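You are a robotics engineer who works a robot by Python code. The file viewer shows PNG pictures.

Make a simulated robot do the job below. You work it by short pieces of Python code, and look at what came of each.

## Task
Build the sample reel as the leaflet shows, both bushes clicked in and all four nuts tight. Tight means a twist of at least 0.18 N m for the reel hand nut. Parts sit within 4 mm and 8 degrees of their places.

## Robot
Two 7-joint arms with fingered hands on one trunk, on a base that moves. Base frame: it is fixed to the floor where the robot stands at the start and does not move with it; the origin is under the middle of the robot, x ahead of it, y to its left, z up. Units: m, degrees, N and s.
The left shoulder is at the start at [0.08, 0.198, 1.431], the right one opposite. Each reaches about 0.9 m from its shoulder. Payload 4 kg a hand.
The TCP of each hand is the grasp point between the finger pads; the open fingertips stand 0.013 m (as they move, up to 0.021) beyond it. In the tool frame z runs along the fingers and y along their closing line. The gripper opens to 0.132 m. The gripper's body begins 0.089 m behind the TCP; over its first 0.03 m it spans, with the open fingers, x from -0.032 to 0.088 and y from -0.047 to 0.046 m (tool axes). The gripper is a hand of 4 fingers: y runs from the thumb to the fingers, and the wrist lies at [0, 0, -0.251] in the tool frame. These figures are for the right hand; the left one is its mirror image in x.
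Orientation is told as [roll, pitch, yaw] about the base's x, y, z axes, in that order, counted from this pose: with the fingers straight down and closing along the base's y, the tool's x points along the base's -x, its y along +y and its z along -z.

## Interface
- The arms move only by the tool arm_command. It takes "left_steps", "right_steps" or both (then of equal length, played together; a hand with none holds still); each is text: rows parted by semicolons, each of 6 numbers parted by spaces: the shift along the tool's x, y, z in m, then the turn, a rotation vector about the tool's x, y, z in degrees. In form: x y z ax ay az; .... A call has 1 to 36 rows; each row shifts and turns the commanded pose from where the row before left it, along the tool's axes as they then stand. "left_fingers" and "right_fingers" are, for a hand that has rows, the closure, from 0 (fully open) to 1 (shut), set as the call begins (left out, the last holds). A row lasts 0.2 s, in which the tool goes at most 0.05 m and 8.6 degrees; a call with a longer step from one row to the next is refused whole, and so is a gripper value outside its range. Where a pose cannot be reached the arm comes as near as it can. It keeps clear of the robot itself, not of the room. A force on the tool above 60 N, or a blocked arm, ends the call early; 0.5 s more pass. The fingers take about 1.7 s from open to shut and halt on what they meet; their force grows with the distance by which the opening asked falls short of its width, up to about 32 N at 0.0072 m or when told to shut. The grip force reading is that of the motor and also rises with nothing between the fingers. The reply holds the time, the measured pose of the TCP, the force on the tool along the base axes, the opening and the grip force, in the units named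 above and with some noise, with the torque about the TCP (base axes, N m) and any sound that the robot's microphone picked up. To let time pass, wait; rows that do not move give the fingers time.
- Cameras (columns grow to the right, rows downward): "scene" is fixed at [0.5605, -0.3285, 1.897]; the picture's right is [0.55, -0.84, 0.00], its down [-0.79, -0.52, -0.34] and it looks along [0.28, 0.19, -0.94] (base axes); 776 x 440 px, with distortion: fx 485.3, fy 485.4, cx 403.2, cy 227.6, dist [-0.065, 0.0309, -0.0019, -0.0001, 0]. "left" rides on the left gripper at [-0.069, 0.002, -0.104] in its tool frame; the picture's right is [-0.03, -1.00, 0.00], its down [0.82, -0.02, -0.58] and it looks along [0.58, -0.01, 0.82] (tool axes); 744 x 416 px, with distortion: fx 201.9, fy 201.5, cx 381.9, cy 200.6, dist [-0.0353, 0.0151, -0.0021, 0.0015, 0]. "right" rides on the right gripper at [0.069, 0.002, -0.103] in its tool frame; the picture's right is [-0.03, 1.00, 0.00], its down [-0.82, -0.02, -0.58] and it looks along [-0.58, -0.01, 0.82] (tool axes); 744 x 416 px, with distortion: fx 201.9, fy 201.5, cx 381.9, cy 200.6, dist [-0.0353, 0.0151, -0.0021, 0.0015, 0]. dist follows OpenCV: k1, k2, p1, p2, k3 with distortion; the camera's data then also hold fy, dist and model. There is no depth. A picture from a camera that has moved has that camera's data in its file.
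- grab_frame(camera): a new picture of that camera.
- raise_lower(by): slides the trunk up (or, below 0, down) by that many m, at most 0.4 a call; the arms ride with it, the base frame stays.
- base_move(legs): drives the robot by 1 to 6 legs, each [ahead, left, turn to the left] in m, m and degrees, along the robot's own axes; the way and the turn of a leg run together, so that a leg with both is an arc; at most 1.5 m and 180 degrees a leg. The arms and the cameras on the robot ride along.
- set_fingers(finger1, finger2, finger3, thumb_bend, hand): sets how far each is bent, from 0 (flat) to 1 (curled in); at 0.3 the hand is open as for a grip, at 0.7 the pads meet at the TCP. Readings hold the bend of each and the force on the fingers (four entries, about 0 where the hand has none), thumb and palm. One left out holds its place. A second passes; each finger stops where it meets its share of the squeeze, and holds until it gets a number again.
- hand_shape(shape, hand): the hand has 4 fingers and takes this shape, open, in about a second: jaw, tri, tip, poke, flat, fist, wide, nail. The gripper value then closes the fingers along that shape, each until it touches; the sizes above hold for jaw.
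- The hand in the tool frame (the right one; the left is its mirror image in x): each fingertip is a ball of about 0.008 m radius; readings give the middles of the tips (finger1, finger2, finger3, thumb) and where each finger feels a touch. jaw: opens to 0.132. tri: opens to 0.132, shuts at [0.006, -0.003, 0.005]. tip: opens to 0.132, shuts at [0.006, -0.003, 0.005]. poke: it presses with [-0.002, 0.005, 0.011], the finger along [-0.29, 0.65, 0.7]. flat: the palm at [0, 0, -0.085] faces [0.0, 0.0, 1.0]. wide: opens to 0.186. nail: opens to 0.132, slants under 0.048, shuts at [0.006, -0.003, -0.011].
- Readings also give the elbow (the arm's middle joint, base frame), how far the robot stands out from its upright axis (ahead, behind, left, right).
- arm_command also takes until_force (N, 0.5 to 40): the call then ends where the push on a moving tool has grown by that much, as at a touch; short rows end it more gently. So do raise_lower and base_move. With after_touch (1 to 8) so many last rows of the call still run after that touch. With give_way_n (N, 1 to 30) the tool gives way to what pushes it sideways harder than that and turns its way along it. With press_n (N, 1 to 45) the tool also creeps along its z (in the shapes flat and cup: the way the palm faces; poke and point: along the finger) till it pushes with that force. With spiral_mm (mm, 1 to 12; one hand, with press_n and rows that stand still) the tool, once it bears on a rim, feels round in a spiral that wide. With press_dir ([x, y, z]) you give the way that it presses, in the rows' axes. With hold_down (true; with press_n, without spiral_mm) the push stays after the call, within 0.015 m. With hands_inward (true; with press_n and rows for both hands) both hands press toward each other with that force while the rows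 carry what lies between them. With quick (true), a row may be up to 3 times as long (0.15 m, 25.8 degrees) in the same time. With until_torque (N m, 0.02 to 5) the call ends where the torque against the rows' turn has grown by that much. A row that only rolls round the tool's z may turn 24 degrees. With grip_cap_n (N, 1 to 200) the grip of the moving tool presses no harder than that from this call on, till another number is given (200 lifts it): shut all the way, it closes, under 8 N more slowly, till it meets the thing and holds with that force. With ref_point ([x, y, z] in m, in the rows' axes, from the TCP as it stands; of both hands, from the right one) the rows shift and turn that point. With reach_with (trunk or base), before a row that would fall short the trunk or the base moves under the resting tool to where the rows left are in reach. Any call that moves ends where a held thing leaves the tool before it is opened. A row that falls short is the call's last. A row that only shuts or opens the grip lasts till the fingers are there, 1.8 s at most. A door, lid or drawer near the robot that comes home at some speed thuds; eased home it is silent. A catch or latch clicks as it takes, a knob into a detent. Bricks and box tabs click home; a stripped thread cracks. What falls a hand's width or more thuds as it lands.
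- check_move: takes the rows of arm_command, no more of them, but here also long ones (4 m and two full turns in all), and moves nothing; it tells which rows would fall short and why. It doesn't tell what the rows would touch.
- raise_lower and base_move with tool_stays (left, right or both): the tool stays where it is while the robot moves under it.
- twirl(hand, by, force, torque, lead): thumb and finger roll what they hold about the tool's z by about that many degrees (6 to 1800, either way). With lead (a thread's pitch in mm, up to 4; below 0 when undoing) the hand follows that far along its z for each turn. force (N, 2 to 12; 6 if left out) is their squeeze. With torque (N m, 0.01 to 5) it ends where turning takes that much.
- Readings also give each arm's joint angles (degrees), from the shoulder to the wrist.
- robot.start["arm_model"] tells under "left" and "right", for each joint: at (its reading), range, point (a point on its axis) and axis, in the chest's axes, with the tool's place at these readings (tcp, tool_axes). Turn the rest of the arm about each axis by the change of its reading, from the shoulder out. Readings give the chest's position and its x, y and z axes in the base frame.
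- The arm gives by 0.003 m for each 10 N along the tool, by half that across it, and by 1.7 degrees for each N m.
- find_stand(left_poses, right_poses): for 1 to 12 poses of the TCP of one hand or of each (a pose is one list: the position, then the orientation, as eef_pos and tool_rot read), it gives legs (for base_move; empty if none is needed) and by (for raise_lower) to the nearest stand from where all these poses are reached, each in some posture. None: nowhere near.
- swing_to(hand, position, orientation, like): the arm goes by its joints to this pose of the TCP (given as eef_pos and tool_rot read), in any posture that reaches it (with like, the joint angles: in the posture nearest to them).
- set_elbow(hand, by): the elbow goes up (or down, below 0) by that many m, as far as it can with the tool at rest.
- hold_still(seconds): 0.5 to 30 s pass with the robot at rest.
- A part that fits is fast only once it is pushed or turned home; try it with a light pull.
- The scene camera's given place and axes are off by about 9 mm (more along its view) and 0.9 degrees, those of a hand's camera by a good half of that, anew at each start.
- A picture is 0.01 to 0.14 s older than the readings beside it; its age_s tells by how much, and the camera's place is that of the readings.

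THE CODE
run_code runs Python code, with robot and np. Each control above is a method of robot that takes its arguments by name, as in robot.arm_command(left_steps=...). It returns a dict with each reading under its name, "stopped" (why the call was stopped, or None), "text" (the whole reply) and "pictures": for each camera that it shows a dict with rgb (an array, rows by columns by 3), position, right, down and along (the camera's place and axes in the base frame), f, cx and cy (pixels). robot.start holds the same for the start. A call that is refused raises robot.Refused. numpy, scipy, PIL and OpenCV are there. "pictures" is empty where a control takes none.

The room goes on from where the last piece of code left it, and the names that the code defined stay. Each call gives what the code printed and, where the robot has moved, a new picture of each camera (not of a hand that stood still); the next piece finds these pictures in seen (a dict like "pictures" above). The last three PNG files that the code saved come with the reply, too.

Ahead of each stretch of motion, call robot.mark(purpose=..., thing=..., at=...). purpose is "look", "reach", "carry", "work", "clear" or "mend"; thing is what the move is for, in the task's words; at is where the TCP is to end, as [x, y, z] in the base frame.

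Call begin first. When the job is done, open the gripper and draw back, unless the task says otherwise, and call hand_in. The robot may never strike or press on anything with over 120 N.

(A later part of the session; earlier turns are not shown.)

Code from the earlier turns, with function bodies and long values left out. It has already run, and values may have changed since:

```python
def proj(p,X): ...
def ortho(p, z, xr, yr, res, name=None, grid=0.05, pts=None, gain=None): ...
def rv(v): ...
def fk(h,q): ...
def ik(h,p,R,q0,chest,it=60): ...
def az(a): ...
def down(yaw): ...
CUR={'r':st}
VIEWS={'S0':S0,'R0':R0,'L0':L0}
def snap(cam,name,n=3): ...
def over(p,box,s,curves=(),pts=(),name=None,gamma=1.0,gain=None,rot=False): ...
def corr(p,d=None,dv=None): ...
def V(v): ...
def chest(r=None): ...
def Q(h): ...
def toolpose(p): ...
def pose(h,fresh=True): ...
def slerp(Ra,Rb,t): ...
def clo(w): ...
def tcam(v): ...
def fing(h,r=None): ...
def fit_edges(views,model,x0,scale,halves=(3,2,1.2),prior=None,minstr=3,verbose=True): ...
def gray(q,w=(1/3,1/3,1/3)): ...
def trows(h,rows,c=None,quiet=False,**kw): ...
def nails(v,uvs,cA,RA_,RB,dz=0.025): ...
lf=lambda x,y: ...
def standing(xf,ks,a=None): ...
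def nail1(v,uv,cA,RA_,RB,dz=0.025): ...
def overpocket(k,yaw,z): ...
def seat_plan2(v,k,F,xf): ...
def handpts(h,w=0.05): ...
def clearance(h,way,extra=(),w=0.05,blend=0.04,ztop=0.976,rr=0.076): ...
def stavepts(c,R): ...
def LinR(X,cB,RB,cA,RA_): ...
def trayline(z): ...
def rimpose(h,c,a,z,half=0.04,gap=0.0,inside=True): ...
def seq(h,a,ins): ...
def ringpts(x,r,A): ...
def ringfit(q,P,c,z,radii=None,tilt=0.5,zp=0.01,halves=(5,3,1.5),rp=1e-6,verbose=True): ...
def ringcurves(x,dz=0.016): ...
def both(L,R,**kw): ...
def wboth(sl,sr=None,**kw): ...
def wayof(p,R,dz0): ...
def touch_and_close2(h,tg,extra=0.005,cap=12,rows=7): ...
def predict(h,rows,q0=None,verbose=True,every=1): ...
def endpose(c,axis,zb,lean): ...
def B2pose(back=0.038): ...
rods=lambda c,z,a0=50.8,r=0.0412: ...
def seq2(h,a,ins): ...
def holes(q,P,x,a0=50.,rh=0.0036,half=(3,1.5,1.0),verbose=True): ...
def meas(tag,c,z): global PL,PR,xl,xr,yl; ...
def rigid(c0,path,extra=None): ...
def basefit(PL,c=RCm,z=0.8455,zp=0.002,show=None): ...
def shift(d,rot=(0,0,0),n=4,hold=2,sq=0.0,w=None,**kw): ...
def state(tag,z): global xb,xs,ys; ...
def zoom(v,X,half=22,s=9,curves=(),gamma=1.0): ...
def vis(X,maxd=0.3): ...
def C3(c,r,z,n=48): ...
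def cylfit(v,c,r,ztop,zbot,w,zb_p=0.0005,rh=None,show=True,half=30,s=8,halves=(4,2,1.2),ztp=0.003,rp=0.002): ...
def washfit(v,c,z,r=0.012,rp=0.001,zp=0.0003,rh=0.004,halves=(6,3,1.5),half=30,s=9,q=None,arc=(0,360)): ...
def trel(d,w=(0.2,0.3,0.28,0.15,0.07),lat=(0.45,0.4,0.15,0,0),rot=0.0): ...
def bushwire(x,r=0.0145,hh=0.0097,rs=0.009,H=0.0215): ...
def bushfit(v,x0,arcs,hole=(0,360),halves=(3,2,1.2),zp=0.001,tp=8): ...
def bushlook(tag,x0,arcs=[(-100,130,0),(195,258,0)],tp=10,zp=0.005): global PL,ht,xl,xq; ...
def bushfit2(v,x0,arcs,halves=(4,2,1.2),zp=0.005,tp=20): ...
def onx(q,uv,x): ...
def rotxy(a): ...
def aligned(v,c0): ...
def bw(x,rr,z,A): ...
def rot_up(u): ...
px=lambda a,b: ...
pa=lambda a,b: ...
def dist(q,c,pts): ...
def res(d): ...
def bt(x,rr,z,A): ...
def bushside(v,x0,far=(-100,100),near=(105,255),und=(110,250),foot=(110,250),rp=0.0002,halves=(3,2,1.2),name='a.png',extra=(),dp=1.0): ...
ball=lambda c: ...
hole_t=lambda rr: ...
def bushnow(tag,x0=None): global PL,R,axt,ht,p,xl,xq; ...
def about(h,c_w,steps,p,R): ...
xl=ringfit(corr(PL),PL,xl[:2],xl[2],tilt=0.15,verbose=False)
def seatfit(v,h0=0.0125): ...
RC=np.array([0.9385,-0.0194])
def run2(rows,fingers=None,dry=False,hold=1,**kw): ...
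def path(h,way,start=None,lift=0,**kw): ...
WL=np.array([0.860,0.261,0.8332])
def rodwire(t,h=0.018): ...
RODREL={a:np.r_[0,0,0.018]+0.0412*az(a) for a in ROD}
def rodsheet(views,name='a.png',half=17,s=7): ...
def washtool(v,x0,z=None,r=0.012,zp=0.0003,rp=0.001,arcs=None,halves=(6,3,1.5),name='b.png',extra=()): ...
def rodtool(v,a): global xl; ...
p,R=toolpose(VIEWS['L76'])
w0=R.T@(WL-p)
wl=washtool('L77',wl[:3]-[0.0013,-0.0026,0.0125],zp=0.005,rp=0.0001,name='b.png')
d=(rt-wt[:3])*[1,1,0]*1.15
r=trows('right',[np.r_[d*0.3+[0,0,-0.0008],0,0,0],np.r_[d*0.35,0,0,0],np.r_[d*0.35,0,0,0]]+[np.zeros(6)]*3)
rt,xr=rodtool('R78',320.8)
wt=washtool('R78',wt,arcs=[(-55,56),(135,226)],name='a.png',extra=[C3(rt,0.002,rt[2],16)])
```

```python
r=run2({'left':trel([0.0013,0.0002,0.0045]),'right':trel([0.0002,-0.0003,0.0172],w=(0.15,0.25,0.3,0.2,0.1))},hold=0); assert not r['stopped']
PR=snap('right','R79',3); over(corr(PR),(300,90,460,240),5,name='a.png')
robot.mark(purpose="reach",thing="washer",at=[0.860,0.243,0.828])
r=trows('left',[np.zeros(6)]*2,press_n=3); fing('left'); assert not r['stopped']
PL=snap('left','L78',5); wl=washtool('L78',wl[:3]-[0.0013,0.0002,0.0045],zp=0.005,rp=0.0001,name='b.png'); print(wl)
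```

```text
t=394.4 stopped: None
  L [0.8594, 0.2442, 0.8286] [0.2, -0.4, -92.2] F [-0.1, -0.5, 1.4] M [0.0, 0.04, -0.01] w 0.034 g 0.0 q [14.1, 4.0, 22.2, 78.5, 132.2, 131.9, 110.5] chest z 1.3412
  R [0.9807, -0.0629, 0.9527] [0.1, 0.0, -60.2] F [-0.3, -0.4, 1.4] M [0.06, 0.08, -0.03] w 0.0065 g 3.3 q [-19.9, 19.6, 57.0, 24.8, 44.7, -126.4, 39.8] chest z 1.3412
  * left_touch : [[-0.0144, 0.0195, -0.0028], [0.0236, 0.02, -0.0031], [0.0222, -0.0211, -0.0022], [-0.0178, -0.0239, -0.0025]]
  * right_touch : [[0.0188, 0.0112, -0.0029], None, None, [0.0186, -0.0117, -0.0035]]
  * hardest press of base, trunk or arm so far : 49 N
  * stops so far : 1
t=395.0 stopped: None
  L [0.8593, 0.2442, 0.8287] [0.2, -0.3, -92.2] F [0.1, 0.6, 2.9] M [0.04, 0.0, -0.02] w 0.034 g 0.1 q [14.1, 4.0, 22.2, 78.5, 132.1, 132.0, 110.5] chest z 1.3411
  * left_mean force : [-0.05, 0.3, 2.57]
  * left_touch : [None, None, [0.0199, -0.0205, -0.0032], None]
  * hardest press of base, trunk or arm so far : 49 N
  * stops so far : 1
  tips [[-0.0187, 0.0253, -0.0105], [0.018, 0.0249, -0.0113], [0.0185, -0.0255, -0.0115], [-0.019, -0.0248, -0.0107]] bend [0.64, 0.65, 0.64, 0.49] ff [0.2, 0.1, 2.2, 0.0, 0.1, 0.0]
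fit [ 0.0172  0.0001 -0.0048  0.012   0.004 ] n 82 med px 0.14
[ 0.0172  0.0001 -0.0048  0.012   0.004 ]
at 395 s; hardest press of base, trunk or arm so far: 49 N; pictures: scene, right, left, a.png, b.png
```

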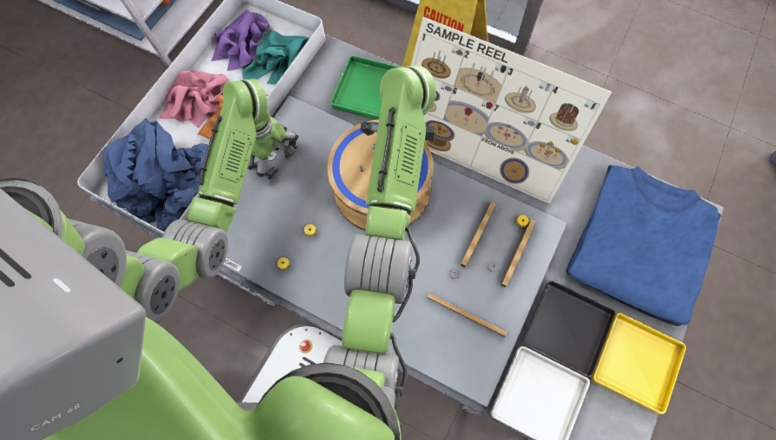

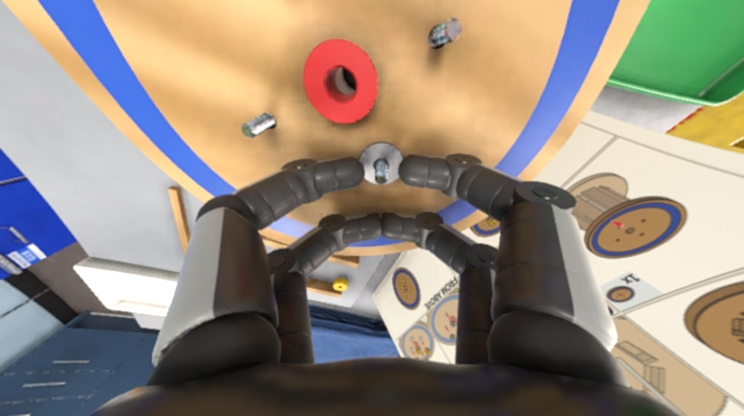

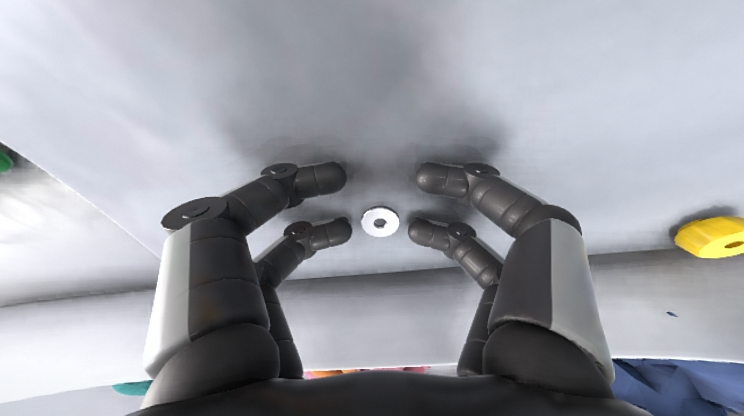

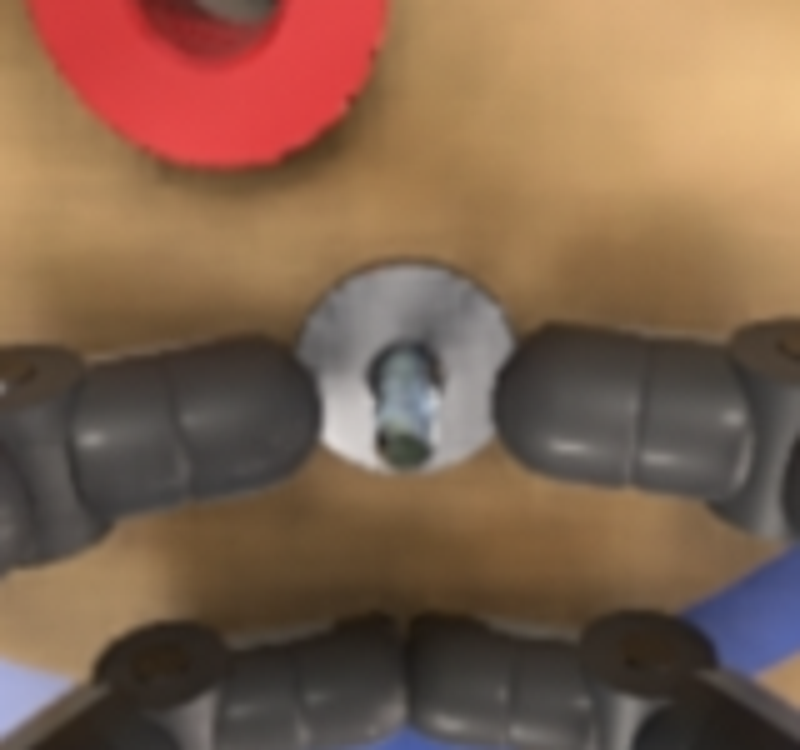

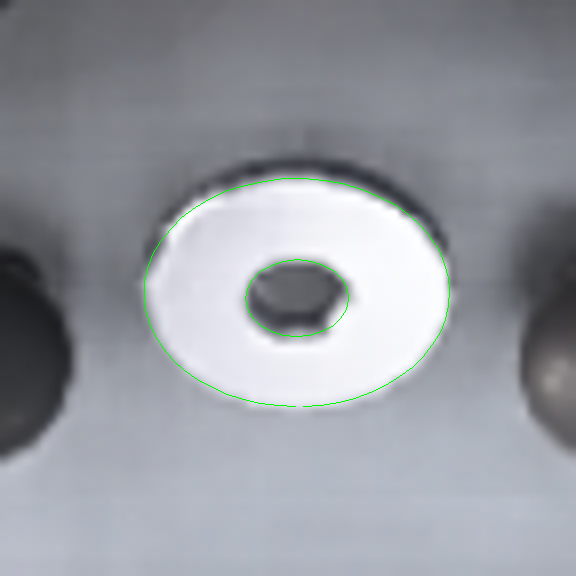

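```python
r=trows('left',[np.zeros(6)]*6,c=1.0,press_n=3,grip_cap_n=5); assert not r['stopped']
PL=snap('left','L79',3); over(corr(PL),(300,140,460,290),5,name='b.png')
S=snap('scene','S15',5); q=V('S15')
ortho(q,0.8332,(0.75,1.10),(-0.45,-0.2),0.0004,name='a.png',grid=0.05,pts=[[0.915,-0.3396,0],[0.853,-0.2735,0],[1.047,-0.343,0]])
```

```text
t=396.7 stopped: None
  L [0.8584, 0.2429, 0.829] [0.1, -0.4, -92.3] F [0.2, 0.9, 3.4] M [-0.02, 0.02, 0.0] w 0.0084 g 0.0 q [14.0, 3.9, 22.2, 78.6, 132.2, 131.9, 110.6] chest z 1.3411
  * left_mean force : [-0.77, 0.26, 2.87]
  * left_touch : [None, [0.0175, 0.0157, -0.004], [0.0195, -0.0165, -0.0045], [-0.0175, -0.0076, -0.0049]]
  * hardest press of base, trunk or arm so far : 49 N
  * stops so far : 1
  tips [[-0.018, 0.0048, -0.0112], [0.0178, 0.0169, -0.0109], [0.0174, -0.018, -0.0108], [-0.0193, -0.0086, -0.0105]] bend [0.76, 0.7, 0.7, 0.6] ff [0.0, 0.5, 0.3, 0.1, 2.0, 0.0]
at 397 s; hardest press of base, trunk or arm so far: 49 N; pictures: scene, left, b.png, a.png
```

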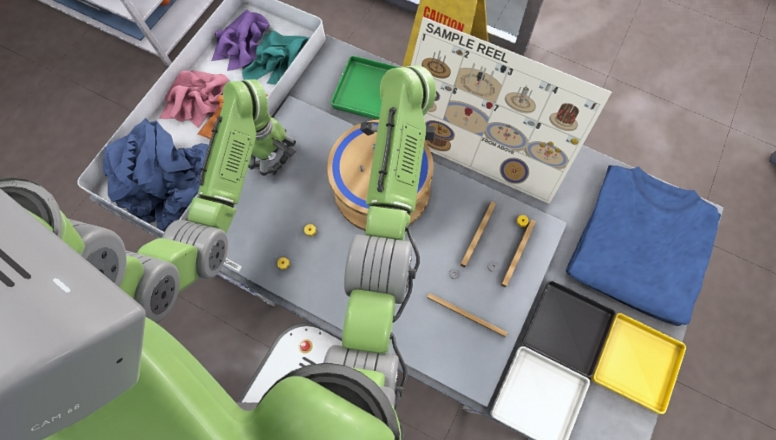

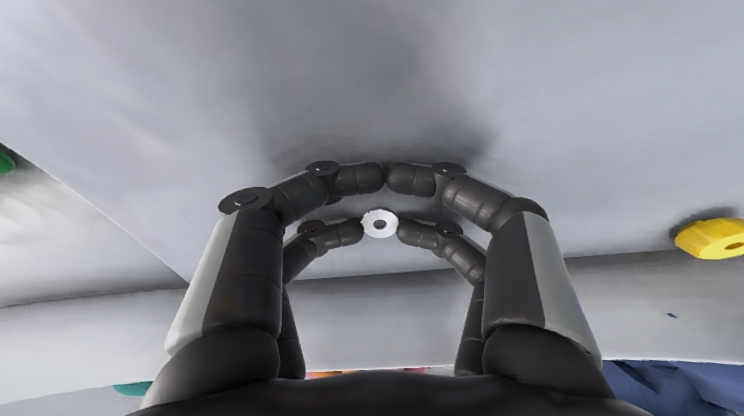

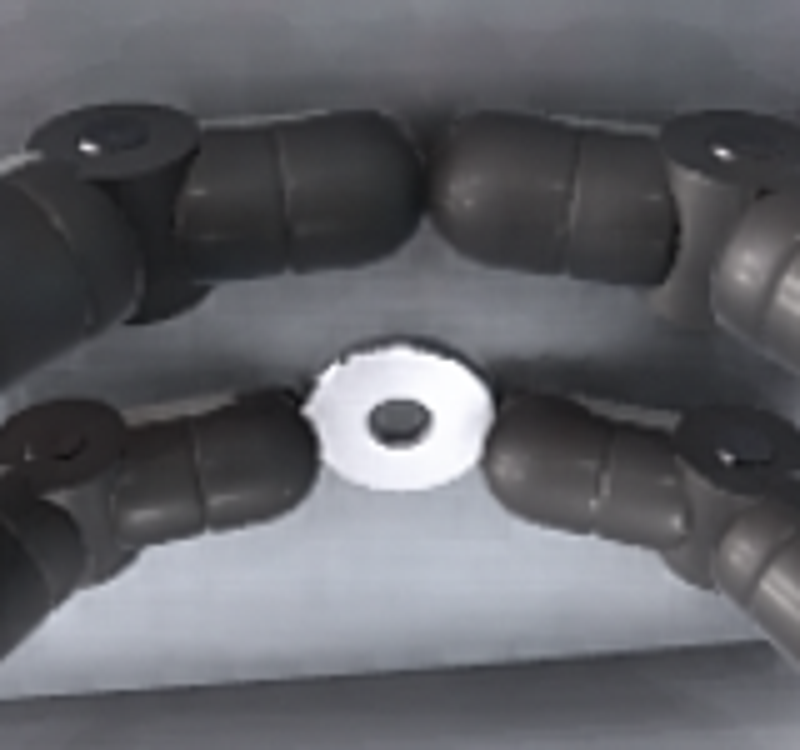

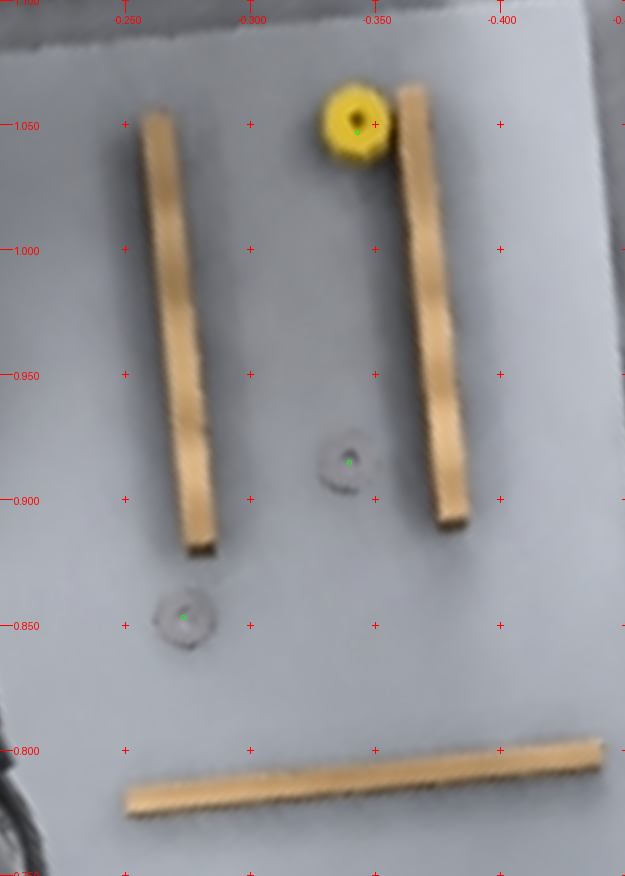

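```python
g=robot.grab_frame(camera='left'); print({k:v for k,v in g.items() if k!='pictures' and ('left' in k or k=='clock')})
if g.get('left_gripper_force',0)<2:
    r=trows('left',[np.zeros(6)]*2,press_n=3); fing('left')
```

```text
{}
t=397.4 stopped: None
  L [0.8582, 0.243, 0.8289] [0.1, -0.5, -92.2] F [-1.4, 0.4, 3.2] M [0.06, 0.03, 0.03] w 0.0066 g 5.0 q [14.1, 3.9, 22.1, 78.5, 132.2, 131.9, 110.6] chest z 1.3411
  * left_mean force : [-1.44, 0.2, 3.57]
  * left_touch : [None, [0.0161, 0.0103, -0.0056], [0.0193, -0.0113, -0.0057], None]
  * hardest press of base, trunk or arm so far : 49 N
  * stops so far : 1
  tips [[-0.0178, 0.0034, -0.0108], [0.018, 0.016, -0.0108], [0.018, -0.017, -0.0123], [-0.0185, -0.0082, -0.0108]] bend [0.76, 0.71, 0.7, 0.61] ff [0.0, 4.1, 5.4, 0.1, 0.1, 0.1]
at 397 s; hardest press of base, trunk or arm so far: 49 N; pictures: scene
```

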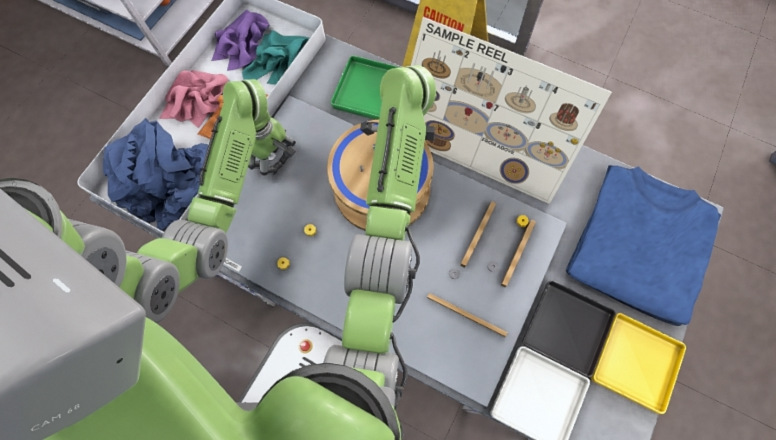

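```python
pR,RR=pose('right'); pL,RL=pose('left')
WM=np.array([0.915,-0.3396,0.8340]); Rf=down(-84.3); pf=WM+[0,0,0.022]-Rf@np.array([-0.018,0,-0.0045])
wayR=[(pR+[0,0,0.04],RR),(np.array([0.955,-0.19,1.0]),down(-72)),(pf+[0,0,0.10],down(-83)),(pf,Rf)]
RLf=down(255); pLf=np.r_[RC,0.9522]+RODREL[230.8]+[0,0,0.011]-RLf@np.array([0.0177,0,-0.0055])
wayL=[(pL+[0,0,0.07],RL),(np.array([0.865,0.185,0.995]),down(265)),(pLf+[-0.008,0.05,0.018],down(257)),(pLf,RLf)]
rows={'left':path('left',wayL,lift=2,blend=0.04,ease=(3,3)),'right':[np.zeros(6)]*4+path('right',wayR,blend=0.04,ease=(3,3))}
print(len(rows['left']),len(rows['right']))
rows['left']=rows['left'][:2]+path('left',wayL,lift=2,blend=0.04,ease=(4,4),n=len(rows['right'])-2)[2:]
print(clearance('left',wayL,w=0.02,rr=0.116,ztop=0.955),clearance('right',wayR,w=0.034,rr=0.116,ztop=0.93))
def sep(rows):
    st_={h:list(pose(h)) for h in rows}; N=max(map(len,rows.values())); best=9
    for i in range(N):
        X={}
        for h in rows:
            if i<len(rows[h]): w=rows[h][i]; st_[h]=[st_[h][0]+st_[h][1]@w[:3],st_[h][1]@rv(w[3:])]
            X[h]=st_[h][0]+handpts(h)@st_[h][1].T
        best=min(best,np.min(np.linalg.norm(X['left'][:,None]-X['right'][None],axis=2)))
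    return round(best,3)
print('sep',sep(rows)); run2(rows,dry=True);
```

```text
16 18
(np.float64(0.0084), np.float64(0.8172)) (np.float64(0.0134), np.float64(0.8385))
sep 0.104
left [0.039 0.193 0.413] [-26.   9.  52.  55. 112. 158. 118.]
right [0.03  0.19  0.421] [  10.  -14.   66.   44.   40. -119.   30.]
19 every row is in reach
at 401 s; hardest press of base, trunk or arm so far: 49 N; pictures: scene
```

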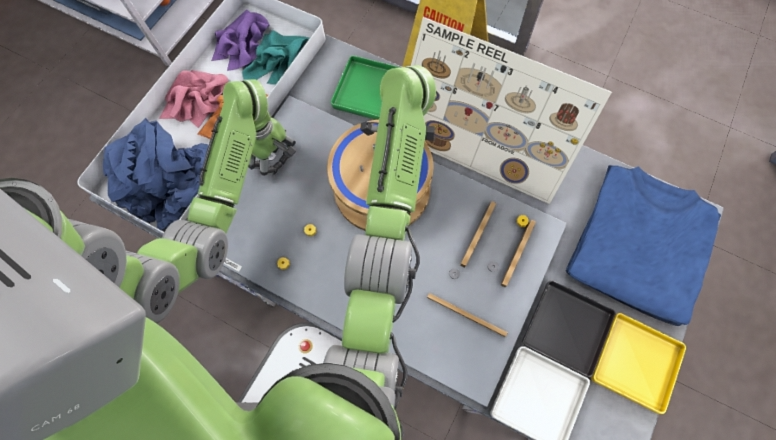

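```python
robot.mark(purpose="carry",thing="washer",at=[round(float(v),4) for v in pLf])
r=run2(rows,fingers={'right':clo(0.034)}); assert not r['stopped']
PR=snap('right','R80',5); PL=snap('left','L80',5)
rt,xr=rodtool('L80',230.8); wl=washtool('L80',[0.0177,0,-0.006],arcs=[(-55,56),(135,226)],name='a.png',extra=[C3(rt,0.002,rt[2],16)],zp=0.002,rp=0.0001); print('washer',wl,'rod',rt,xr)
p,R=toolpose(PR); wr=washtool('R80',R.T@(WM-p),zp=0.005,rp=0.0001,name='b.png'); print(wr,p+R@wr[:3])
```

```text
t=406.2 stopped: None
  L [0.907, -0.0661, 0.9754] [0.1, 0.2, -105.0] F [0.3, 0.2, -0.7] M [-0.03, -0.02, 0.0] w 0.0059 g 5.1 q [-26.2, 9.9, 48.9, 58.8, 108.1, 161.2, 114.5] chest z 1.3406
  R [0.9132, -0.3206, 0.8488] [-0.1, 0.0, -83.8] F [0.3, 0.6, 0.1] M [-0.01, -0.01, 0.0] w 0.0345 g 0.0 q [9.7, -14.8, 68.7, 41.6, 39.6, -117.5, 28.6] chest z 1.3406
  * left_touch : [None, [0.0165, 0.0107, -0.0044], [0.0181, -0.0121, -0.0042], None]
  * hardest press of base, trunk or arm so far : 49 N
  * stops so far : 1
fit [ 0.0185  0.0002 -0.003   0.012   0.0039] n 59 med px 0.18
washer [ 0.0185  0.0002 -0.003   0.012   0.0039] rod [0.0172 0.0009 0.0027] [ 0.9383 -0.0182  0.9522 -0.0283  0.0212  0.0883  0.1041]
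fit [-0.017  -0.0004  0.0144  0.012   0.0037] n 82 med px 0.13
[-0.017  -0.0004  0.0144  0.012   0.0037] [ 0.9145 -0.3388  0.8366]
at 406 s; hardest press of base, trunk or arm so far: 49 N; pictures: scene, right, left, a.png, b.png
```

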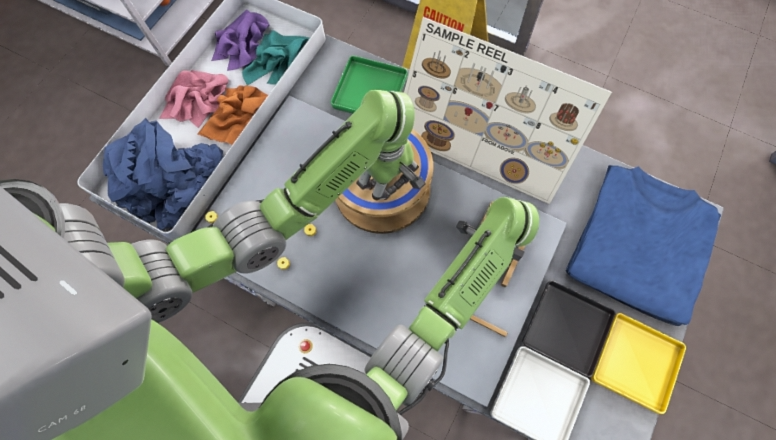

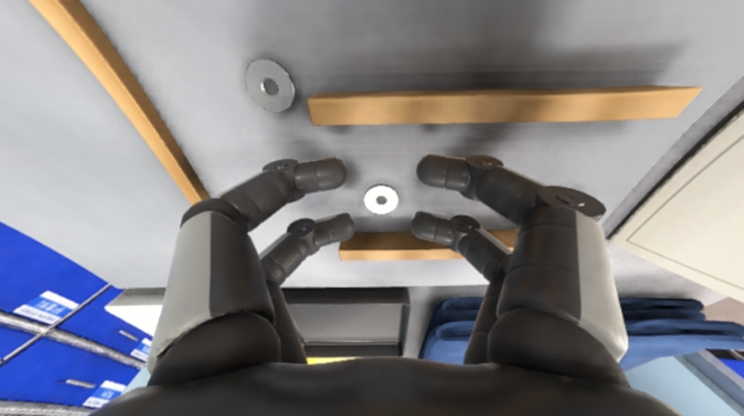

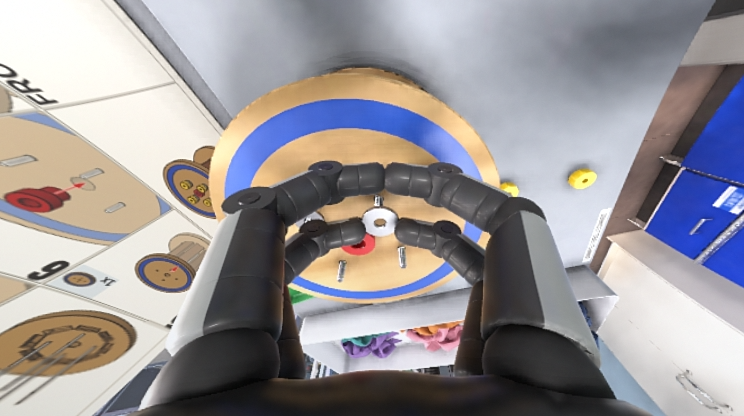

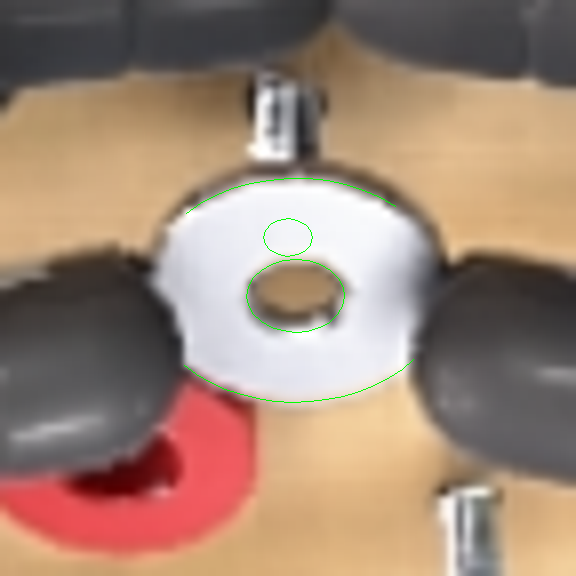

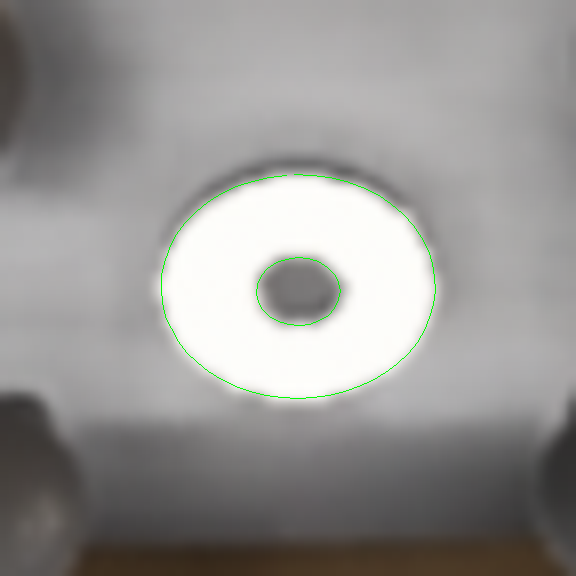

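```python
r=run2({'left':trel([0.0003,0.0007,0.0072],w=(0.05,0.15,0.35,0.3,0.15),lat=(0.55,0.4,0.05,0,0))+[np.zeros(6)]*2,'right':trel([0.0008,-0.0004,0.017])},hold=0); assert not r['stopped']
PR=snap('right','R81',5); PL=snap('left','L81',5)
rt,xr=rodtool('L81',230.8); wl=washtool('L81',[0.0169,0,-0.0048],arcs=[(-55,56),(135,226)],name='a.png',extra=[C3(rt,0.002,rt[2],16)]); print('washer',wl,'rod',rt,xr)
wr=washtool('R81',wr[:3]-[0.0008,-0.0004,0.017],zp=0.005,rp=0.0001,name='b.png'); print(wr)
```

```text
t=408.1 stopped: None
  L [0.9086, -0.0675, 0.9684] [0.1, 0.2, -105.0] F [-0.4, -0.4, -0.3] M [0.0, -0.02, -0.03] w 0.0059 g 4.7 q [-26.3, 8.8, 50.3, 56.1, 114.5, 154.1, 121.0] chest z 1.3431
  R [0.9117, -0.3206, 0.8321] [-0.1, 0.1, -83.8] F [-0.2, 0.1, 0.2] M [0.02, 0.02, 0.01] w 0.0345 g 0.1 q [9.6, -13.0, 61.9, 45.6, 38.8, -116.0, 27.9] chest z 1.3431
  * left_mean force : [-0.14, -0.16, 0.09]
  * left_touch : [None, [0.0175, 0.0112, -0.0035], [0.0184, -0.0116, -0.0041], None]
  * right_mean force : [0.16, 0.21, -0.09]
  * hardest press of base, trunk or arm so far : 49 N
  * stops so far : 1
fit [ 0.0169  0.0003 -0.0048  0.0118  0.0038] n 59 med px 0.20
washer [ 0.0169  0.0003 -0.0048  0.0118  0.0038] rod [ 0.0179 -0.0001 -0.0046] [ 0.9376 -0.0192  0.9539  0.0199  0.0972  0.0883  0.1041]
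fit [-0.0182  0.0014 -0.0023  0.012   0.0038] n 82 med px 0.13
[-0.0182  0.0014 -0.0023  0.012   0.0038]
at 408 s; hardest press of base, trunk or arm so far: 49 N; pictures: scene, right, left, a.png, b.png
```

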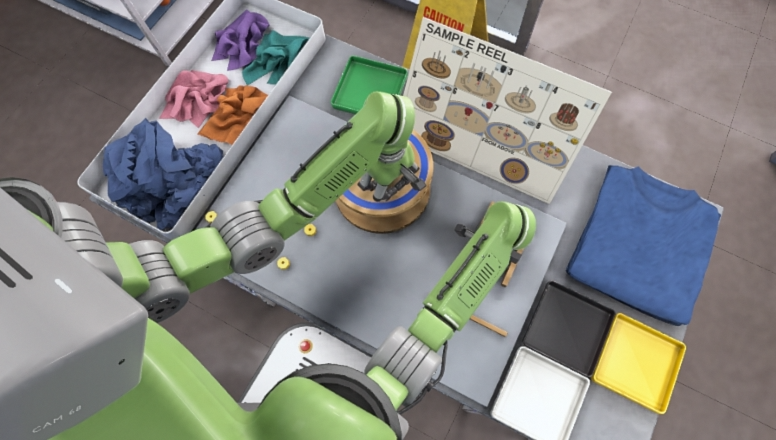

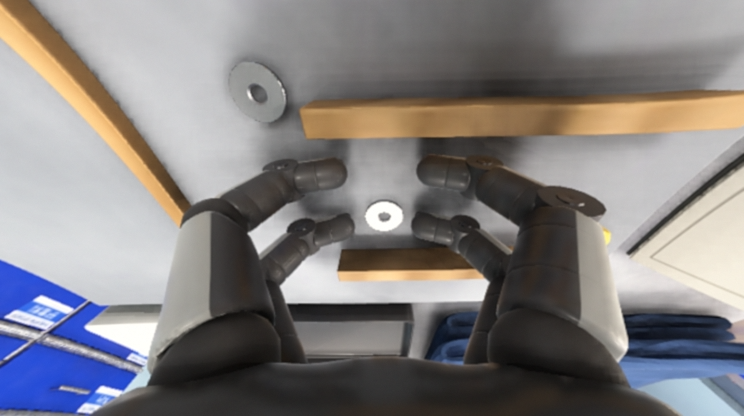

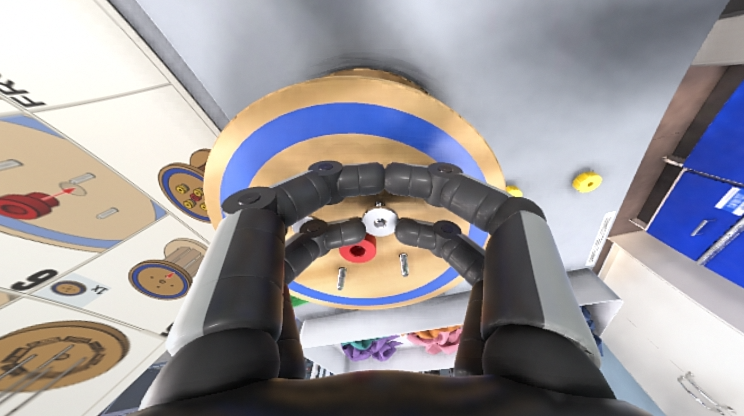

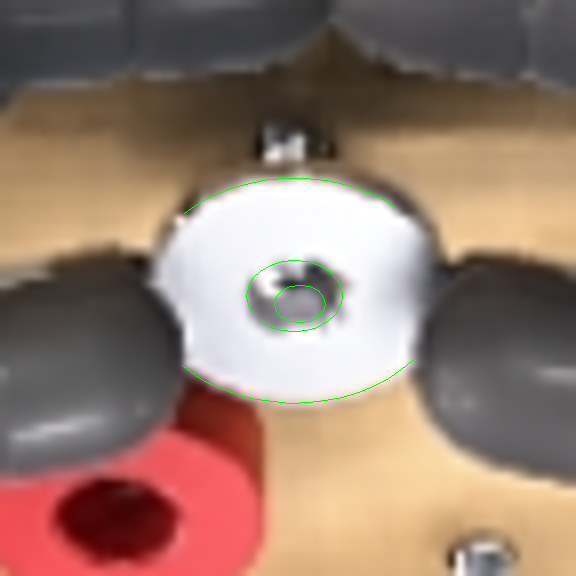

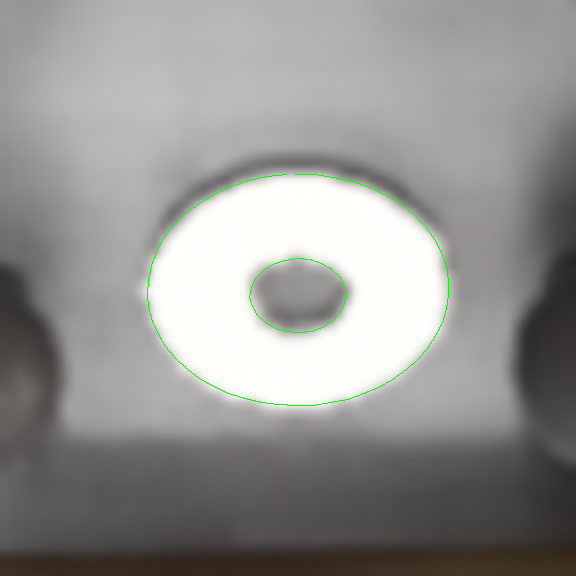

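```python
r=run2({'left':trel([0.0004,-0.0002,0.0158],w=(0.15,0.25,0.3,0.2,0.1)),'right':trel([-0.0002,0.0013,0.0025],w=(0,0.2,0.4,0.3,0.1))},hold=0); assert not r['stopped']
PL=snap('left','L82',3); over(corr(PL),(300,140,460,290),5,name='a.png')
robot.mark(purpose="reach",thing="washer",at=[0.913,-0.3206,0.829])
r=trows('right',[np.zeros(6)]*1,press_n=3,quiet=True); assert not r['stopped']
PR=snap('right','R82',3); wr=washtool('R82',wr[:3]-[0,0.0013,0.002],zp=0.005,rp=0.0001,name='b.png'); print(wr,r['right_contact_force'])
assert abs(wr[0]+0.018)<0.002 and abs(wr[1])<0.002
r=trows('right',[np.zeros(6)]*8,c=1.0,press_n=3,grip_cap_n=5); assert not r['stopped']
```

```text
t=409.4 stopped: None
  L [0.908, -0.0669, 0.952] [0.1, 0.3, -105.0] F [1.3, 0.1, 0.3] M [0.0, 0.03, 0.05] w 0.0059 g 5.0 q [-26.2, 9.5, 46.0, 58.5, 117.1, 150.9, 123.6] chest z 1.3431
  R [0.915, -0.3212, 0.8291] [-0.1, 0.0, -83.8] F [0.3, 0.4, 1.0] M [0.0, 0.03, 0.03] w 0.0346 g 0.1 q [9.6, -12.1, 61.1, 45.0, 38.4, -115.3, 27.5] chest z 1.3431
  * left_touch : [None, [0.0179, 0.0113, -0.0038], [0.0181, -0.0117, -0.004], None]
  * right_touch : [None, [-0.02, 0.0209, -0.0032], None, None]
  * hardest press of base, trunk or arm so far : 49 N
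  * stops so far : 1
fit [-0.0176 -0.0014 -0.0048  0.012   0.0038] n 82 med px 0.14
[-0.0176 -0.0014 -0.0048  0.012   0.0038] [-0.1, 0.2, 1.4]
t=412.9 stopped: stopped in row 8 (right hand): the held thing left the tool; the commanded pose is now the measured one
  R [0.9143, -0.3214, 0.8297] [-0.3, 0.4, -84.2] F [-1.4, 1.4, -0.2] M [-0.03, 0.02, 0.04] w 0.0057 g 5.0 q [9.6, -12.3, 61.3, 45.0, 38.5, -115.4, 27.9] chest z 1.343
  * right_mean force : [-0.81, -0.18, 3.12]
  * right_touch : [None, [-0.0181, 0.0109, -0.0047], [-0.0192, -0.0131, -0.0046], None]
  * hardest press of base, trunk or arm so far : 49 N
  * stops so far : 1
  * stopped in row 8 (right hand) : the held thing left the tool; the commanded pose is now the measured one
  tips [[0.0181, 0.0044, -0.0111], [-0.0182, 0.0155, -0.0109], [-0.0182, -0.0167, -0.0108], [0.0175, -0.0076, -0.0115]] bend [0.76, 0.71, 0.7, 0.61] ff [0.0, 4.0, 4.0, 0.0, 0.1, 0.0]
Traceback (most recent call last):
  File "code224", line 7, in <module>
    r=trows('right',[np.zeros(6)]*8,c=1.0,press_n=3,grip_cap_n=5); assert not r['stopped']
                                                                          ^^^^^^^^^^^^^^^^
AssertionError
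at 413 s; hardest press of base, trunk or arm so far: 49 N; pictures: scene, right, left, a.png, b.png
```

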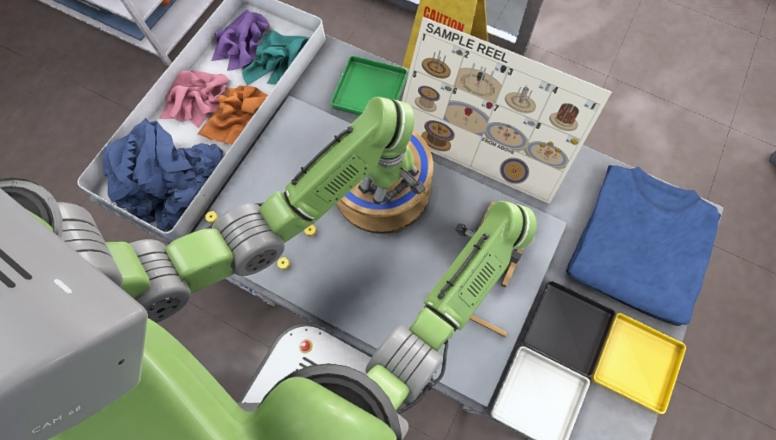

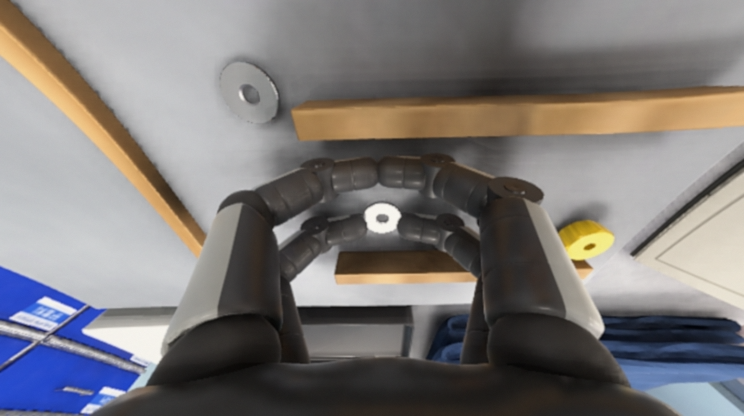

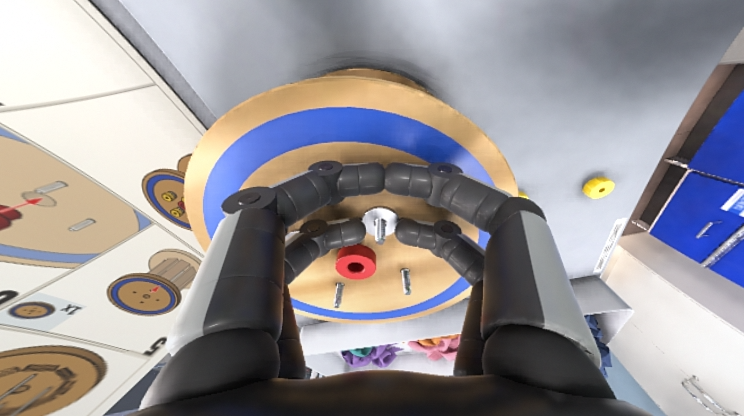

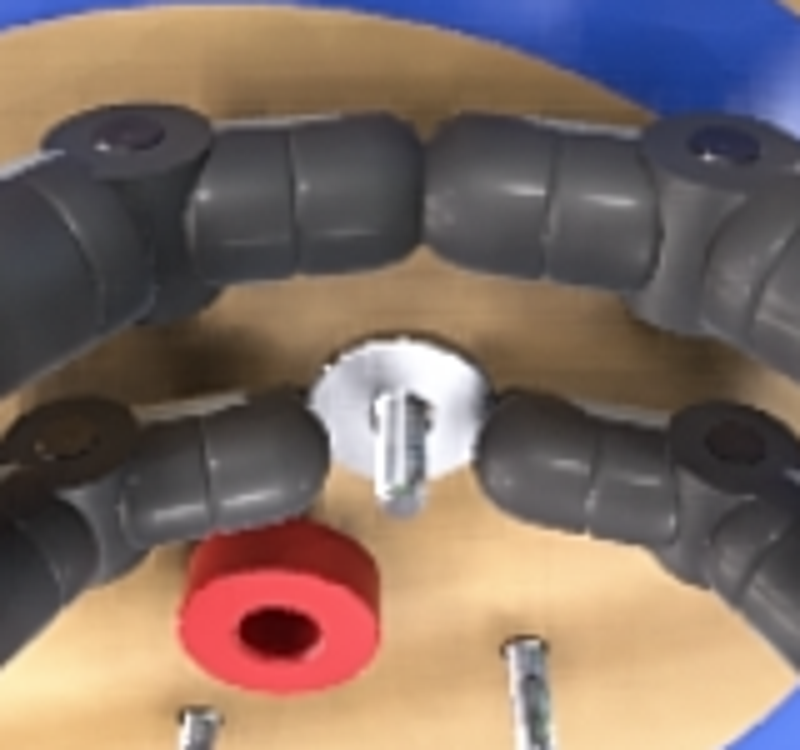

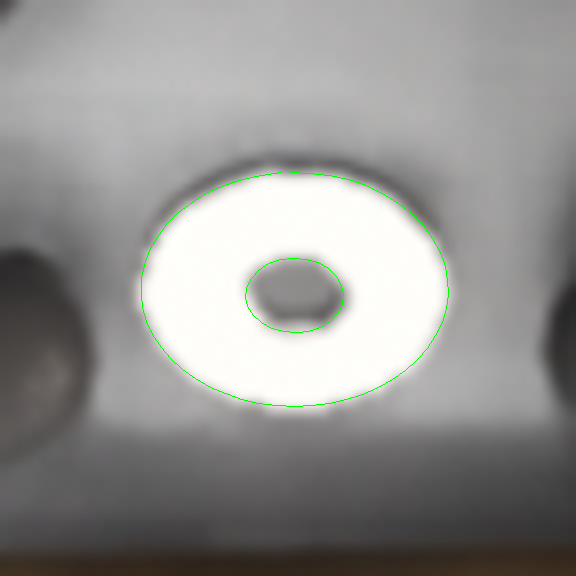

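```python
print([ (j['range']) for j in robot.start['arm_model']['left']['joints']] if 'joints' in robot.start['arm_model']['left'] else robot.start['arm_model']['left'])
NUT={'L':np.array([0.654,0.272]),'A':np.array([0.758,0.056]),'B':np.array([0.659,0.061]),'R':np.array([1.047,-0.343])}
def reachq(h,pts,yaws,db=0,dz=0,q0=None):
    cp,cR=chest(); cp=cp+cR@[db,0,0]+[0,0,dz]; q=np.array(CUR['r'][h+'_joint angles'] if q0 is None else q0,float); p0,R0,_,_=fk(h,q); p0=cp+cR@p0; R0=cR@R0
    for p1,y in zip(pts,yaws):
        R1=down(y); w=9
        for t in np.linspace(0,1,12)[1:]:
            q,e=ik(h,p0+(p1-p0)*t,slerp(R0,R1,t),q,(cp,cR)); P=fk(h,q)[2]; w=min(w,P[2][0])
        p0,R0=p1,R1
    return np.round(q),P[2].round(3),P[3].round(3),round(np.linalg.norm(P[5][:2]-P[0][:2]),3),round(e,4),round(w,3)
for db in(0,-0.05,-0.09):
  for dz in(0,0.08):
    for n in 'LAB':
        print(db,dz,n,reachq('left',[np.r_[0.8,0.15,1.0],np.r_[NUT[n],0.9],np.r_[NUT[n],0.846]],[260,270,270],db,dz))
print('R B',reachq('right',[np.r_[0.85,-0.2,1.0],np.r_[NUT['B'],0.9],np.r_[NUT['B'],0.846]],[-20,20,20]))
```

```text
{'at': [-3.9, -23.44, 54.13, 82.74, 118.42, 149.71, -147.69], 'range': [[-107.0, 107.0], [-66.0, 124.0], [-26.0, 95.0], [2.0, 147.0], [-164.0, 164.0], [-164.0, 164.0], [-172.0, 172.0]], 'point': [[0.078, 0.1978, 0.1003], [0.0782, 0.1978, 0.0002], [0.0117, 0.2023, -0.154], [0.1283, 0.1943, -0.2798], [0.232, 0.1873, -0.2739], [0.4218, 0.1743, -0.1912], [0.4219, 0.1743, -0.2612]], 'axis': [[-0.0013, 0.0002, 1.0], [-0.068, -0.9977, 0.0001], [-0.068, -0.9977, 0.0001], [-0.068, -0.9977, 0.0001], [-0.9149, 0.0623, -0.3988], [-0.7326, 0.463, 0.4989], [-0.0017, 0.0002, 1.0]], 'slides': [False, False, False, False, False, False, False], 'tcp': [0.4222, 0.1743, -0.4425], 'tool_axes': [[-1.0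, 0.0001, -0.0017], [0.0001, 1.0, -0.0002], [0.0017, -0.0002, -1.0]]}
0 0 L (array([ 35., -44.,  54.,  92., 133., 130.,  93.]), array([-0.016,  0.131, -0.122]), array([ 0.039,  0.17 , -0.28 ]), np.float64(0.257), np.float64(0.0), np.float64(-0.024))
0 0 A (array([-15., -25.,  38.,  95., 127., 139., 136.]), array([ 0.01 ,  0.215, -0.152]), array([ 0.082,  0.197, -0.307]), np.float64(0.305), np.float64(0.0001), np.float64(-0.002))
0 0 B (array([-18., -40.,  31., 115., 129., 136., 141.]), array([-0.024,  0.23 , -0.129]), array([-0.013,  0.227, -0.301]), np.float64(0.207), np.float64(0.0001), np.float64(-0.037))
0 0.08 L (array([ 35., -34.,  37.,  90., 143., 114., 102.]), array([ 0.001,  0.144, -0.139]), array([ 0.038,  0.169, -0.305]), np.float64(0.257), np.float64(0.0), np.float64(-0.007))
0 0.08 A (array([-15., -21.,  28.,  89., 140., 118., 150.]), array([ 0.021,  0.213, -0.157]), array([ 0.076,  0.198, -0.319]), np.float64(0.305), np.float64(0.0), np.float64(0.012))
0 0.08 B (array([-18., -37.,  25., 105., 143., 114., 155.]), array([-0.018,  0.229, -0.134]), array([-0.017,  0.228, -0.306]), np.float64(0.207), np.float64(0.0), np.float64(-0.027))
-0.05 0 L (array([ 30., -34.,  53.,  85., 132., 131.,  97.]), array([-0.004,  0.151, -0.139]), array([ 0.074,  0.195, -0.286]), np.float64(0.299), np.float64(0.0), np.float64(-0.012))
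-0.05 0 A (array([-13., -16.,  38.,  86., 128., 138., 135.]), array([ 0.034,  0.208, -0.162]), array([ 0.129,  0.187, -0.304]), np.float64(0.354), np.float64(0.0001), np.float64(0.023))
-0.05 0 B (array([-14., -33.,  36., 105., 127., 138., 137.]), array([-0.011,  0.221, -0.14 ]), array([ 0.033,  0.209, -0.306]), np.float64(0.255), np.float64(0.0001), np.float64(-0.024))
-0.05 0.08 L (array([ 30., -26.,  36.,  84., 142., 115., 107.]), array([ 0.015,  0.162, -0.151]), array([ 0.072,  0.194, -0.31 ]), np.float64(0.299), np.float64(0.0), np.float64(0.006))
-0.05 0.08 A (array([-13., -11.,  27.,  80., 141., 117., 148.]), array([ 0.046,  0.205, -0.164]), array([ 0.123,  0.188, -0.317]), np.float64(0.354), np.float64(0.0), np.float64(0.037))
-0.05 0.08 B (array([-14., -30.,  28.,  97., 141., 116., 151.]), array([-0.002,  0.218, -0.146]), array([ 0.028,  0.211, -0.315]), np.float64(0.255), np.float64(0.0), np.float64(-0.011))
-0.09 0 L (array([ 26., -26.,  51.,  80., 132., 132., 100.]), array([ 0.012,  0.165, -0.151]), array([ 0.105,  0.211, -0.288]), np.float64(0.335), np.float64(0.0), np.float64(0.003))
-0.09 0 A (array([-11.,  -8.,  36.,  78., 130., 135., 136.]), array([ 0.057,  0.202, -0.166]), array([ 0.166,  0.18 , -0.297]), np.float64(0.393), np.float64(0.0), np.float64(0.048))
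-0.09 0 B (array([-12., -27.,  39.,  97., 127., 138., 135.]), array([ 0.003,  0.214, -0.149]), array([ 0.071,  0.199, -0.306]), np.float64(0.294), np.float64(0.0001), np.float64(-0.01))
-0.09 0.08 L (array([ 26., -18.,  34.,  78., 142., 115., 111.]), array([ 0.031,  0.174, -0.159]), array([ 0.103,  0.21 , -0.311]), np.float64(0.335), np.float64(0.0), np.float64(0.022))
-0.09 0.08 A (array([-11.,  -3.,  25.,  72., 142., 115., 148.]), array([ 0.069,  0.2  , -0.168]), array([ 0.162,  0.181, -0.31 ]), np.float64(0.393), np.float64(0.0), np.float64(0.06))
-0.09 0.08 B (array([-12., -23.,  28.,  90., 141., 117., 148.]), array([ 0.014,  0.212, -0.155]), array([ 0.065,  0.201, -0.318]), np.float64(0.294), np.float64(0.0), np.float64(0.005))
R B (array([ -59.,  -20.,   61.,   59.,   43., -124.,   -2.]), array([ 0.049, -0.247, -0.158]), array([ 0.119, -0.129, -0.262]), np.float64(0.386), np.float64(0.0), np.float64(0.045))
at 413 s; hardest press of base, trunk or arm so far: 49 N; pictures: none, as the robot has not moved
```

```python
def armpts(h,q):
    cp,cR=chest(); P=fk(h,q)[2]; x=fk(h,q)[0]; pts=[P[2],P[3],P[4],P[5],P[6],x+(P[6]-x)*0.5]
    return np.vstack([np.linspace(a,b,6) for a,b in zip(pts[:-1],pts[1:])])@cR.T+cp
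def sep(rows):
    rows={h:rows.get(h,[]) for h in('left','right')}
    st_={h:list(pose(h)) for h in rows}; q={h:np.array(CUR['r'][h+'_joint angles'],float) for h in rows}; N=max(map(len,rows.values())); best=[9,9,9]
    for i in range(N):
        X={};A_={}
        for h in rows:
            if i<len(rows[h]): w=rows[h][i]; st_[h]=[st_[h][0]+st_[h][1]@w[:3],st_[h][1]@rv(w[3:])]; q[h],e=ik(h,st_[h][0],st_[h][1],q[h],chest())
            X[h]=st_[h][0]+handpts(h)@st_[h][1].T; A_[h]=armpts(h,q[h])
        d=lambda a,b:np.min(np.linalg.norm(a[:,None]-b[None],axis=2))
        best=np.minimum(best,[d(X['left'],X['right']),d(A_['left'],A_['right']),min(d(X['left'],A_['right']),d(A_['left'],X['right']))])
    return 'hand-hand, arm axes, hand-arm axis',np.round(best,3)
pR,RR=pose('right'); pL,RL=pose('left')
Rf=down(-68); pf=np.r_[RC,0.954]+RODREL[140.8]+[0,0,0.011]-Rf@np.array([-0.0178,-0.001,-0.0048])
wayR=[(pR+[0,0,0.075],RR),(np.array([0.912,-0.235,0.995]),down(-80)),(pf+[0.003,-0.05,0.02],down(-69)),(pf,Rf)]
RLf=down(185); pLf=np.r_[NUT['A'],0.885]
wayL=[(pL+[0,0,0.042],RL),(np.array([0.79,0.035,0.995]),down(215)),(pLf+[0,0,0.05],down(190)),(pLf,RLf)]
rows={'left':[np.zeros(6)]*3+path('left',wayL,blend=0.04,ease=(3,3))}
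rows['right']=[np.zeros(6)]*2+path('right',wayR,lift=2,blend=0.04,ease=(4,3),n=len(rows['left'])-1)
print(len(rows['left']),len(rows['right']),clearance('left',wayL,w=0.034,rr=0.116,ztop=0.955),clearance('right',wayR,w=0.02,rr=0.116,ztop=0.955))
print(sep(rows)); run2(rows,dry=True);
```

```text
17 20 (np.float64(-0.0148), np.float64(0.872)) (np.float64(0.0109), np.float64(0.8203))
('hand-hand, arm axes, hand-arm axis', array([0.03 , 0.131, 0.068]))
left [-0.042  0.076  0.302] [-14. -45.  75.  74. 132. 132.  56.]
right [0.028 0.191 0.419] [ -33.   13.   68.   24.   48. -132.   64.]
21 every row is in reach
at 413 s; hardest press of base, trunk or arm so far: 49 N; pictures: scene
```

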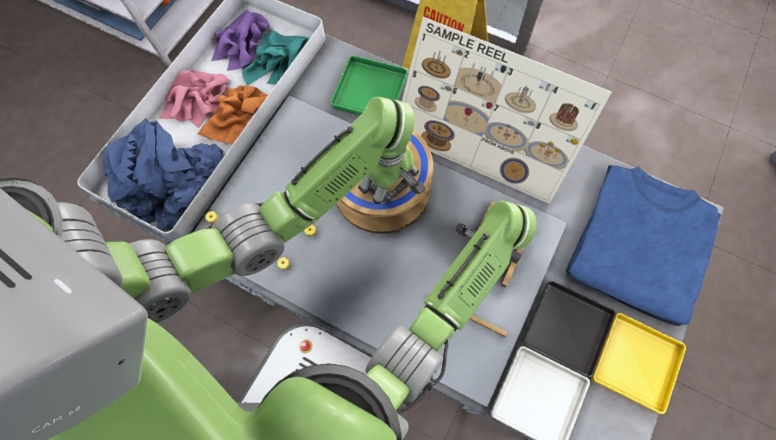

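```python
RLf=down(250); pLf=np.array([0.80,0.235,0.965])
wayL=[(pL+[0,0,0.045],RL),(np.array([0.86,0.10,1.005]),down(252)),(pLf,RLf)]
rows={'left':[np.zeros(6)]*3+path('left',wayL,blend=0.03,ease=(3,3))}
rows['right']=[np.zeros(6)]*1+path('right',wayR,lift=2,blend=0.04,ease=(4,3))
print(len(rows['left']),len(rows['right'])); s_=sep(rows); print(s_); run2(rows,dry=True)
assert s_[1][0]>0.05 and s_[1][1]>0.15
robot.mark(purpose="carry",thing="washer",at=[round(float(v),4) for v in pf])
r=run2(rows,fingers={'left':clo(0.036)}); assert not r['stopped']
PR=snap('right','R83',5); PL=snap('left','L83',5)
rt,xr=rodtool('R83',140.8); wr=washtool('R83',[-0.0178,-0.001,-0.0048],arcs=[(-45,46),(125,236)],name='a.png',extra=[C3(rt,0.002,rt[2],16)]); print('washer',wr,'rod',rt,xr)
```

```text
16 18
('hand-hand, arm axes, hand-arm axis', array([0.044, 0.234, 0.14 ]))
left [-0.003  0.147  0.364] [ 16. -30.  83.  62. 117. 152.  76.]
right [0.028 0.191 0.419] [ -33.   13.   68.   24.   48. -132.   64.]
19 every row is in reach
Traceback (most recent call last):
  File "code227", line 6, in <module>
    assert s_[1][0]>0.05 and s_[1][1]>0.15
           ^^^^^^^^^^^^^^^^^^^^^^^^^^^^^^^
AssertionError
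at 413 s; hardest press of base, trunk or arm so far: 49 N; pictures: scene
```

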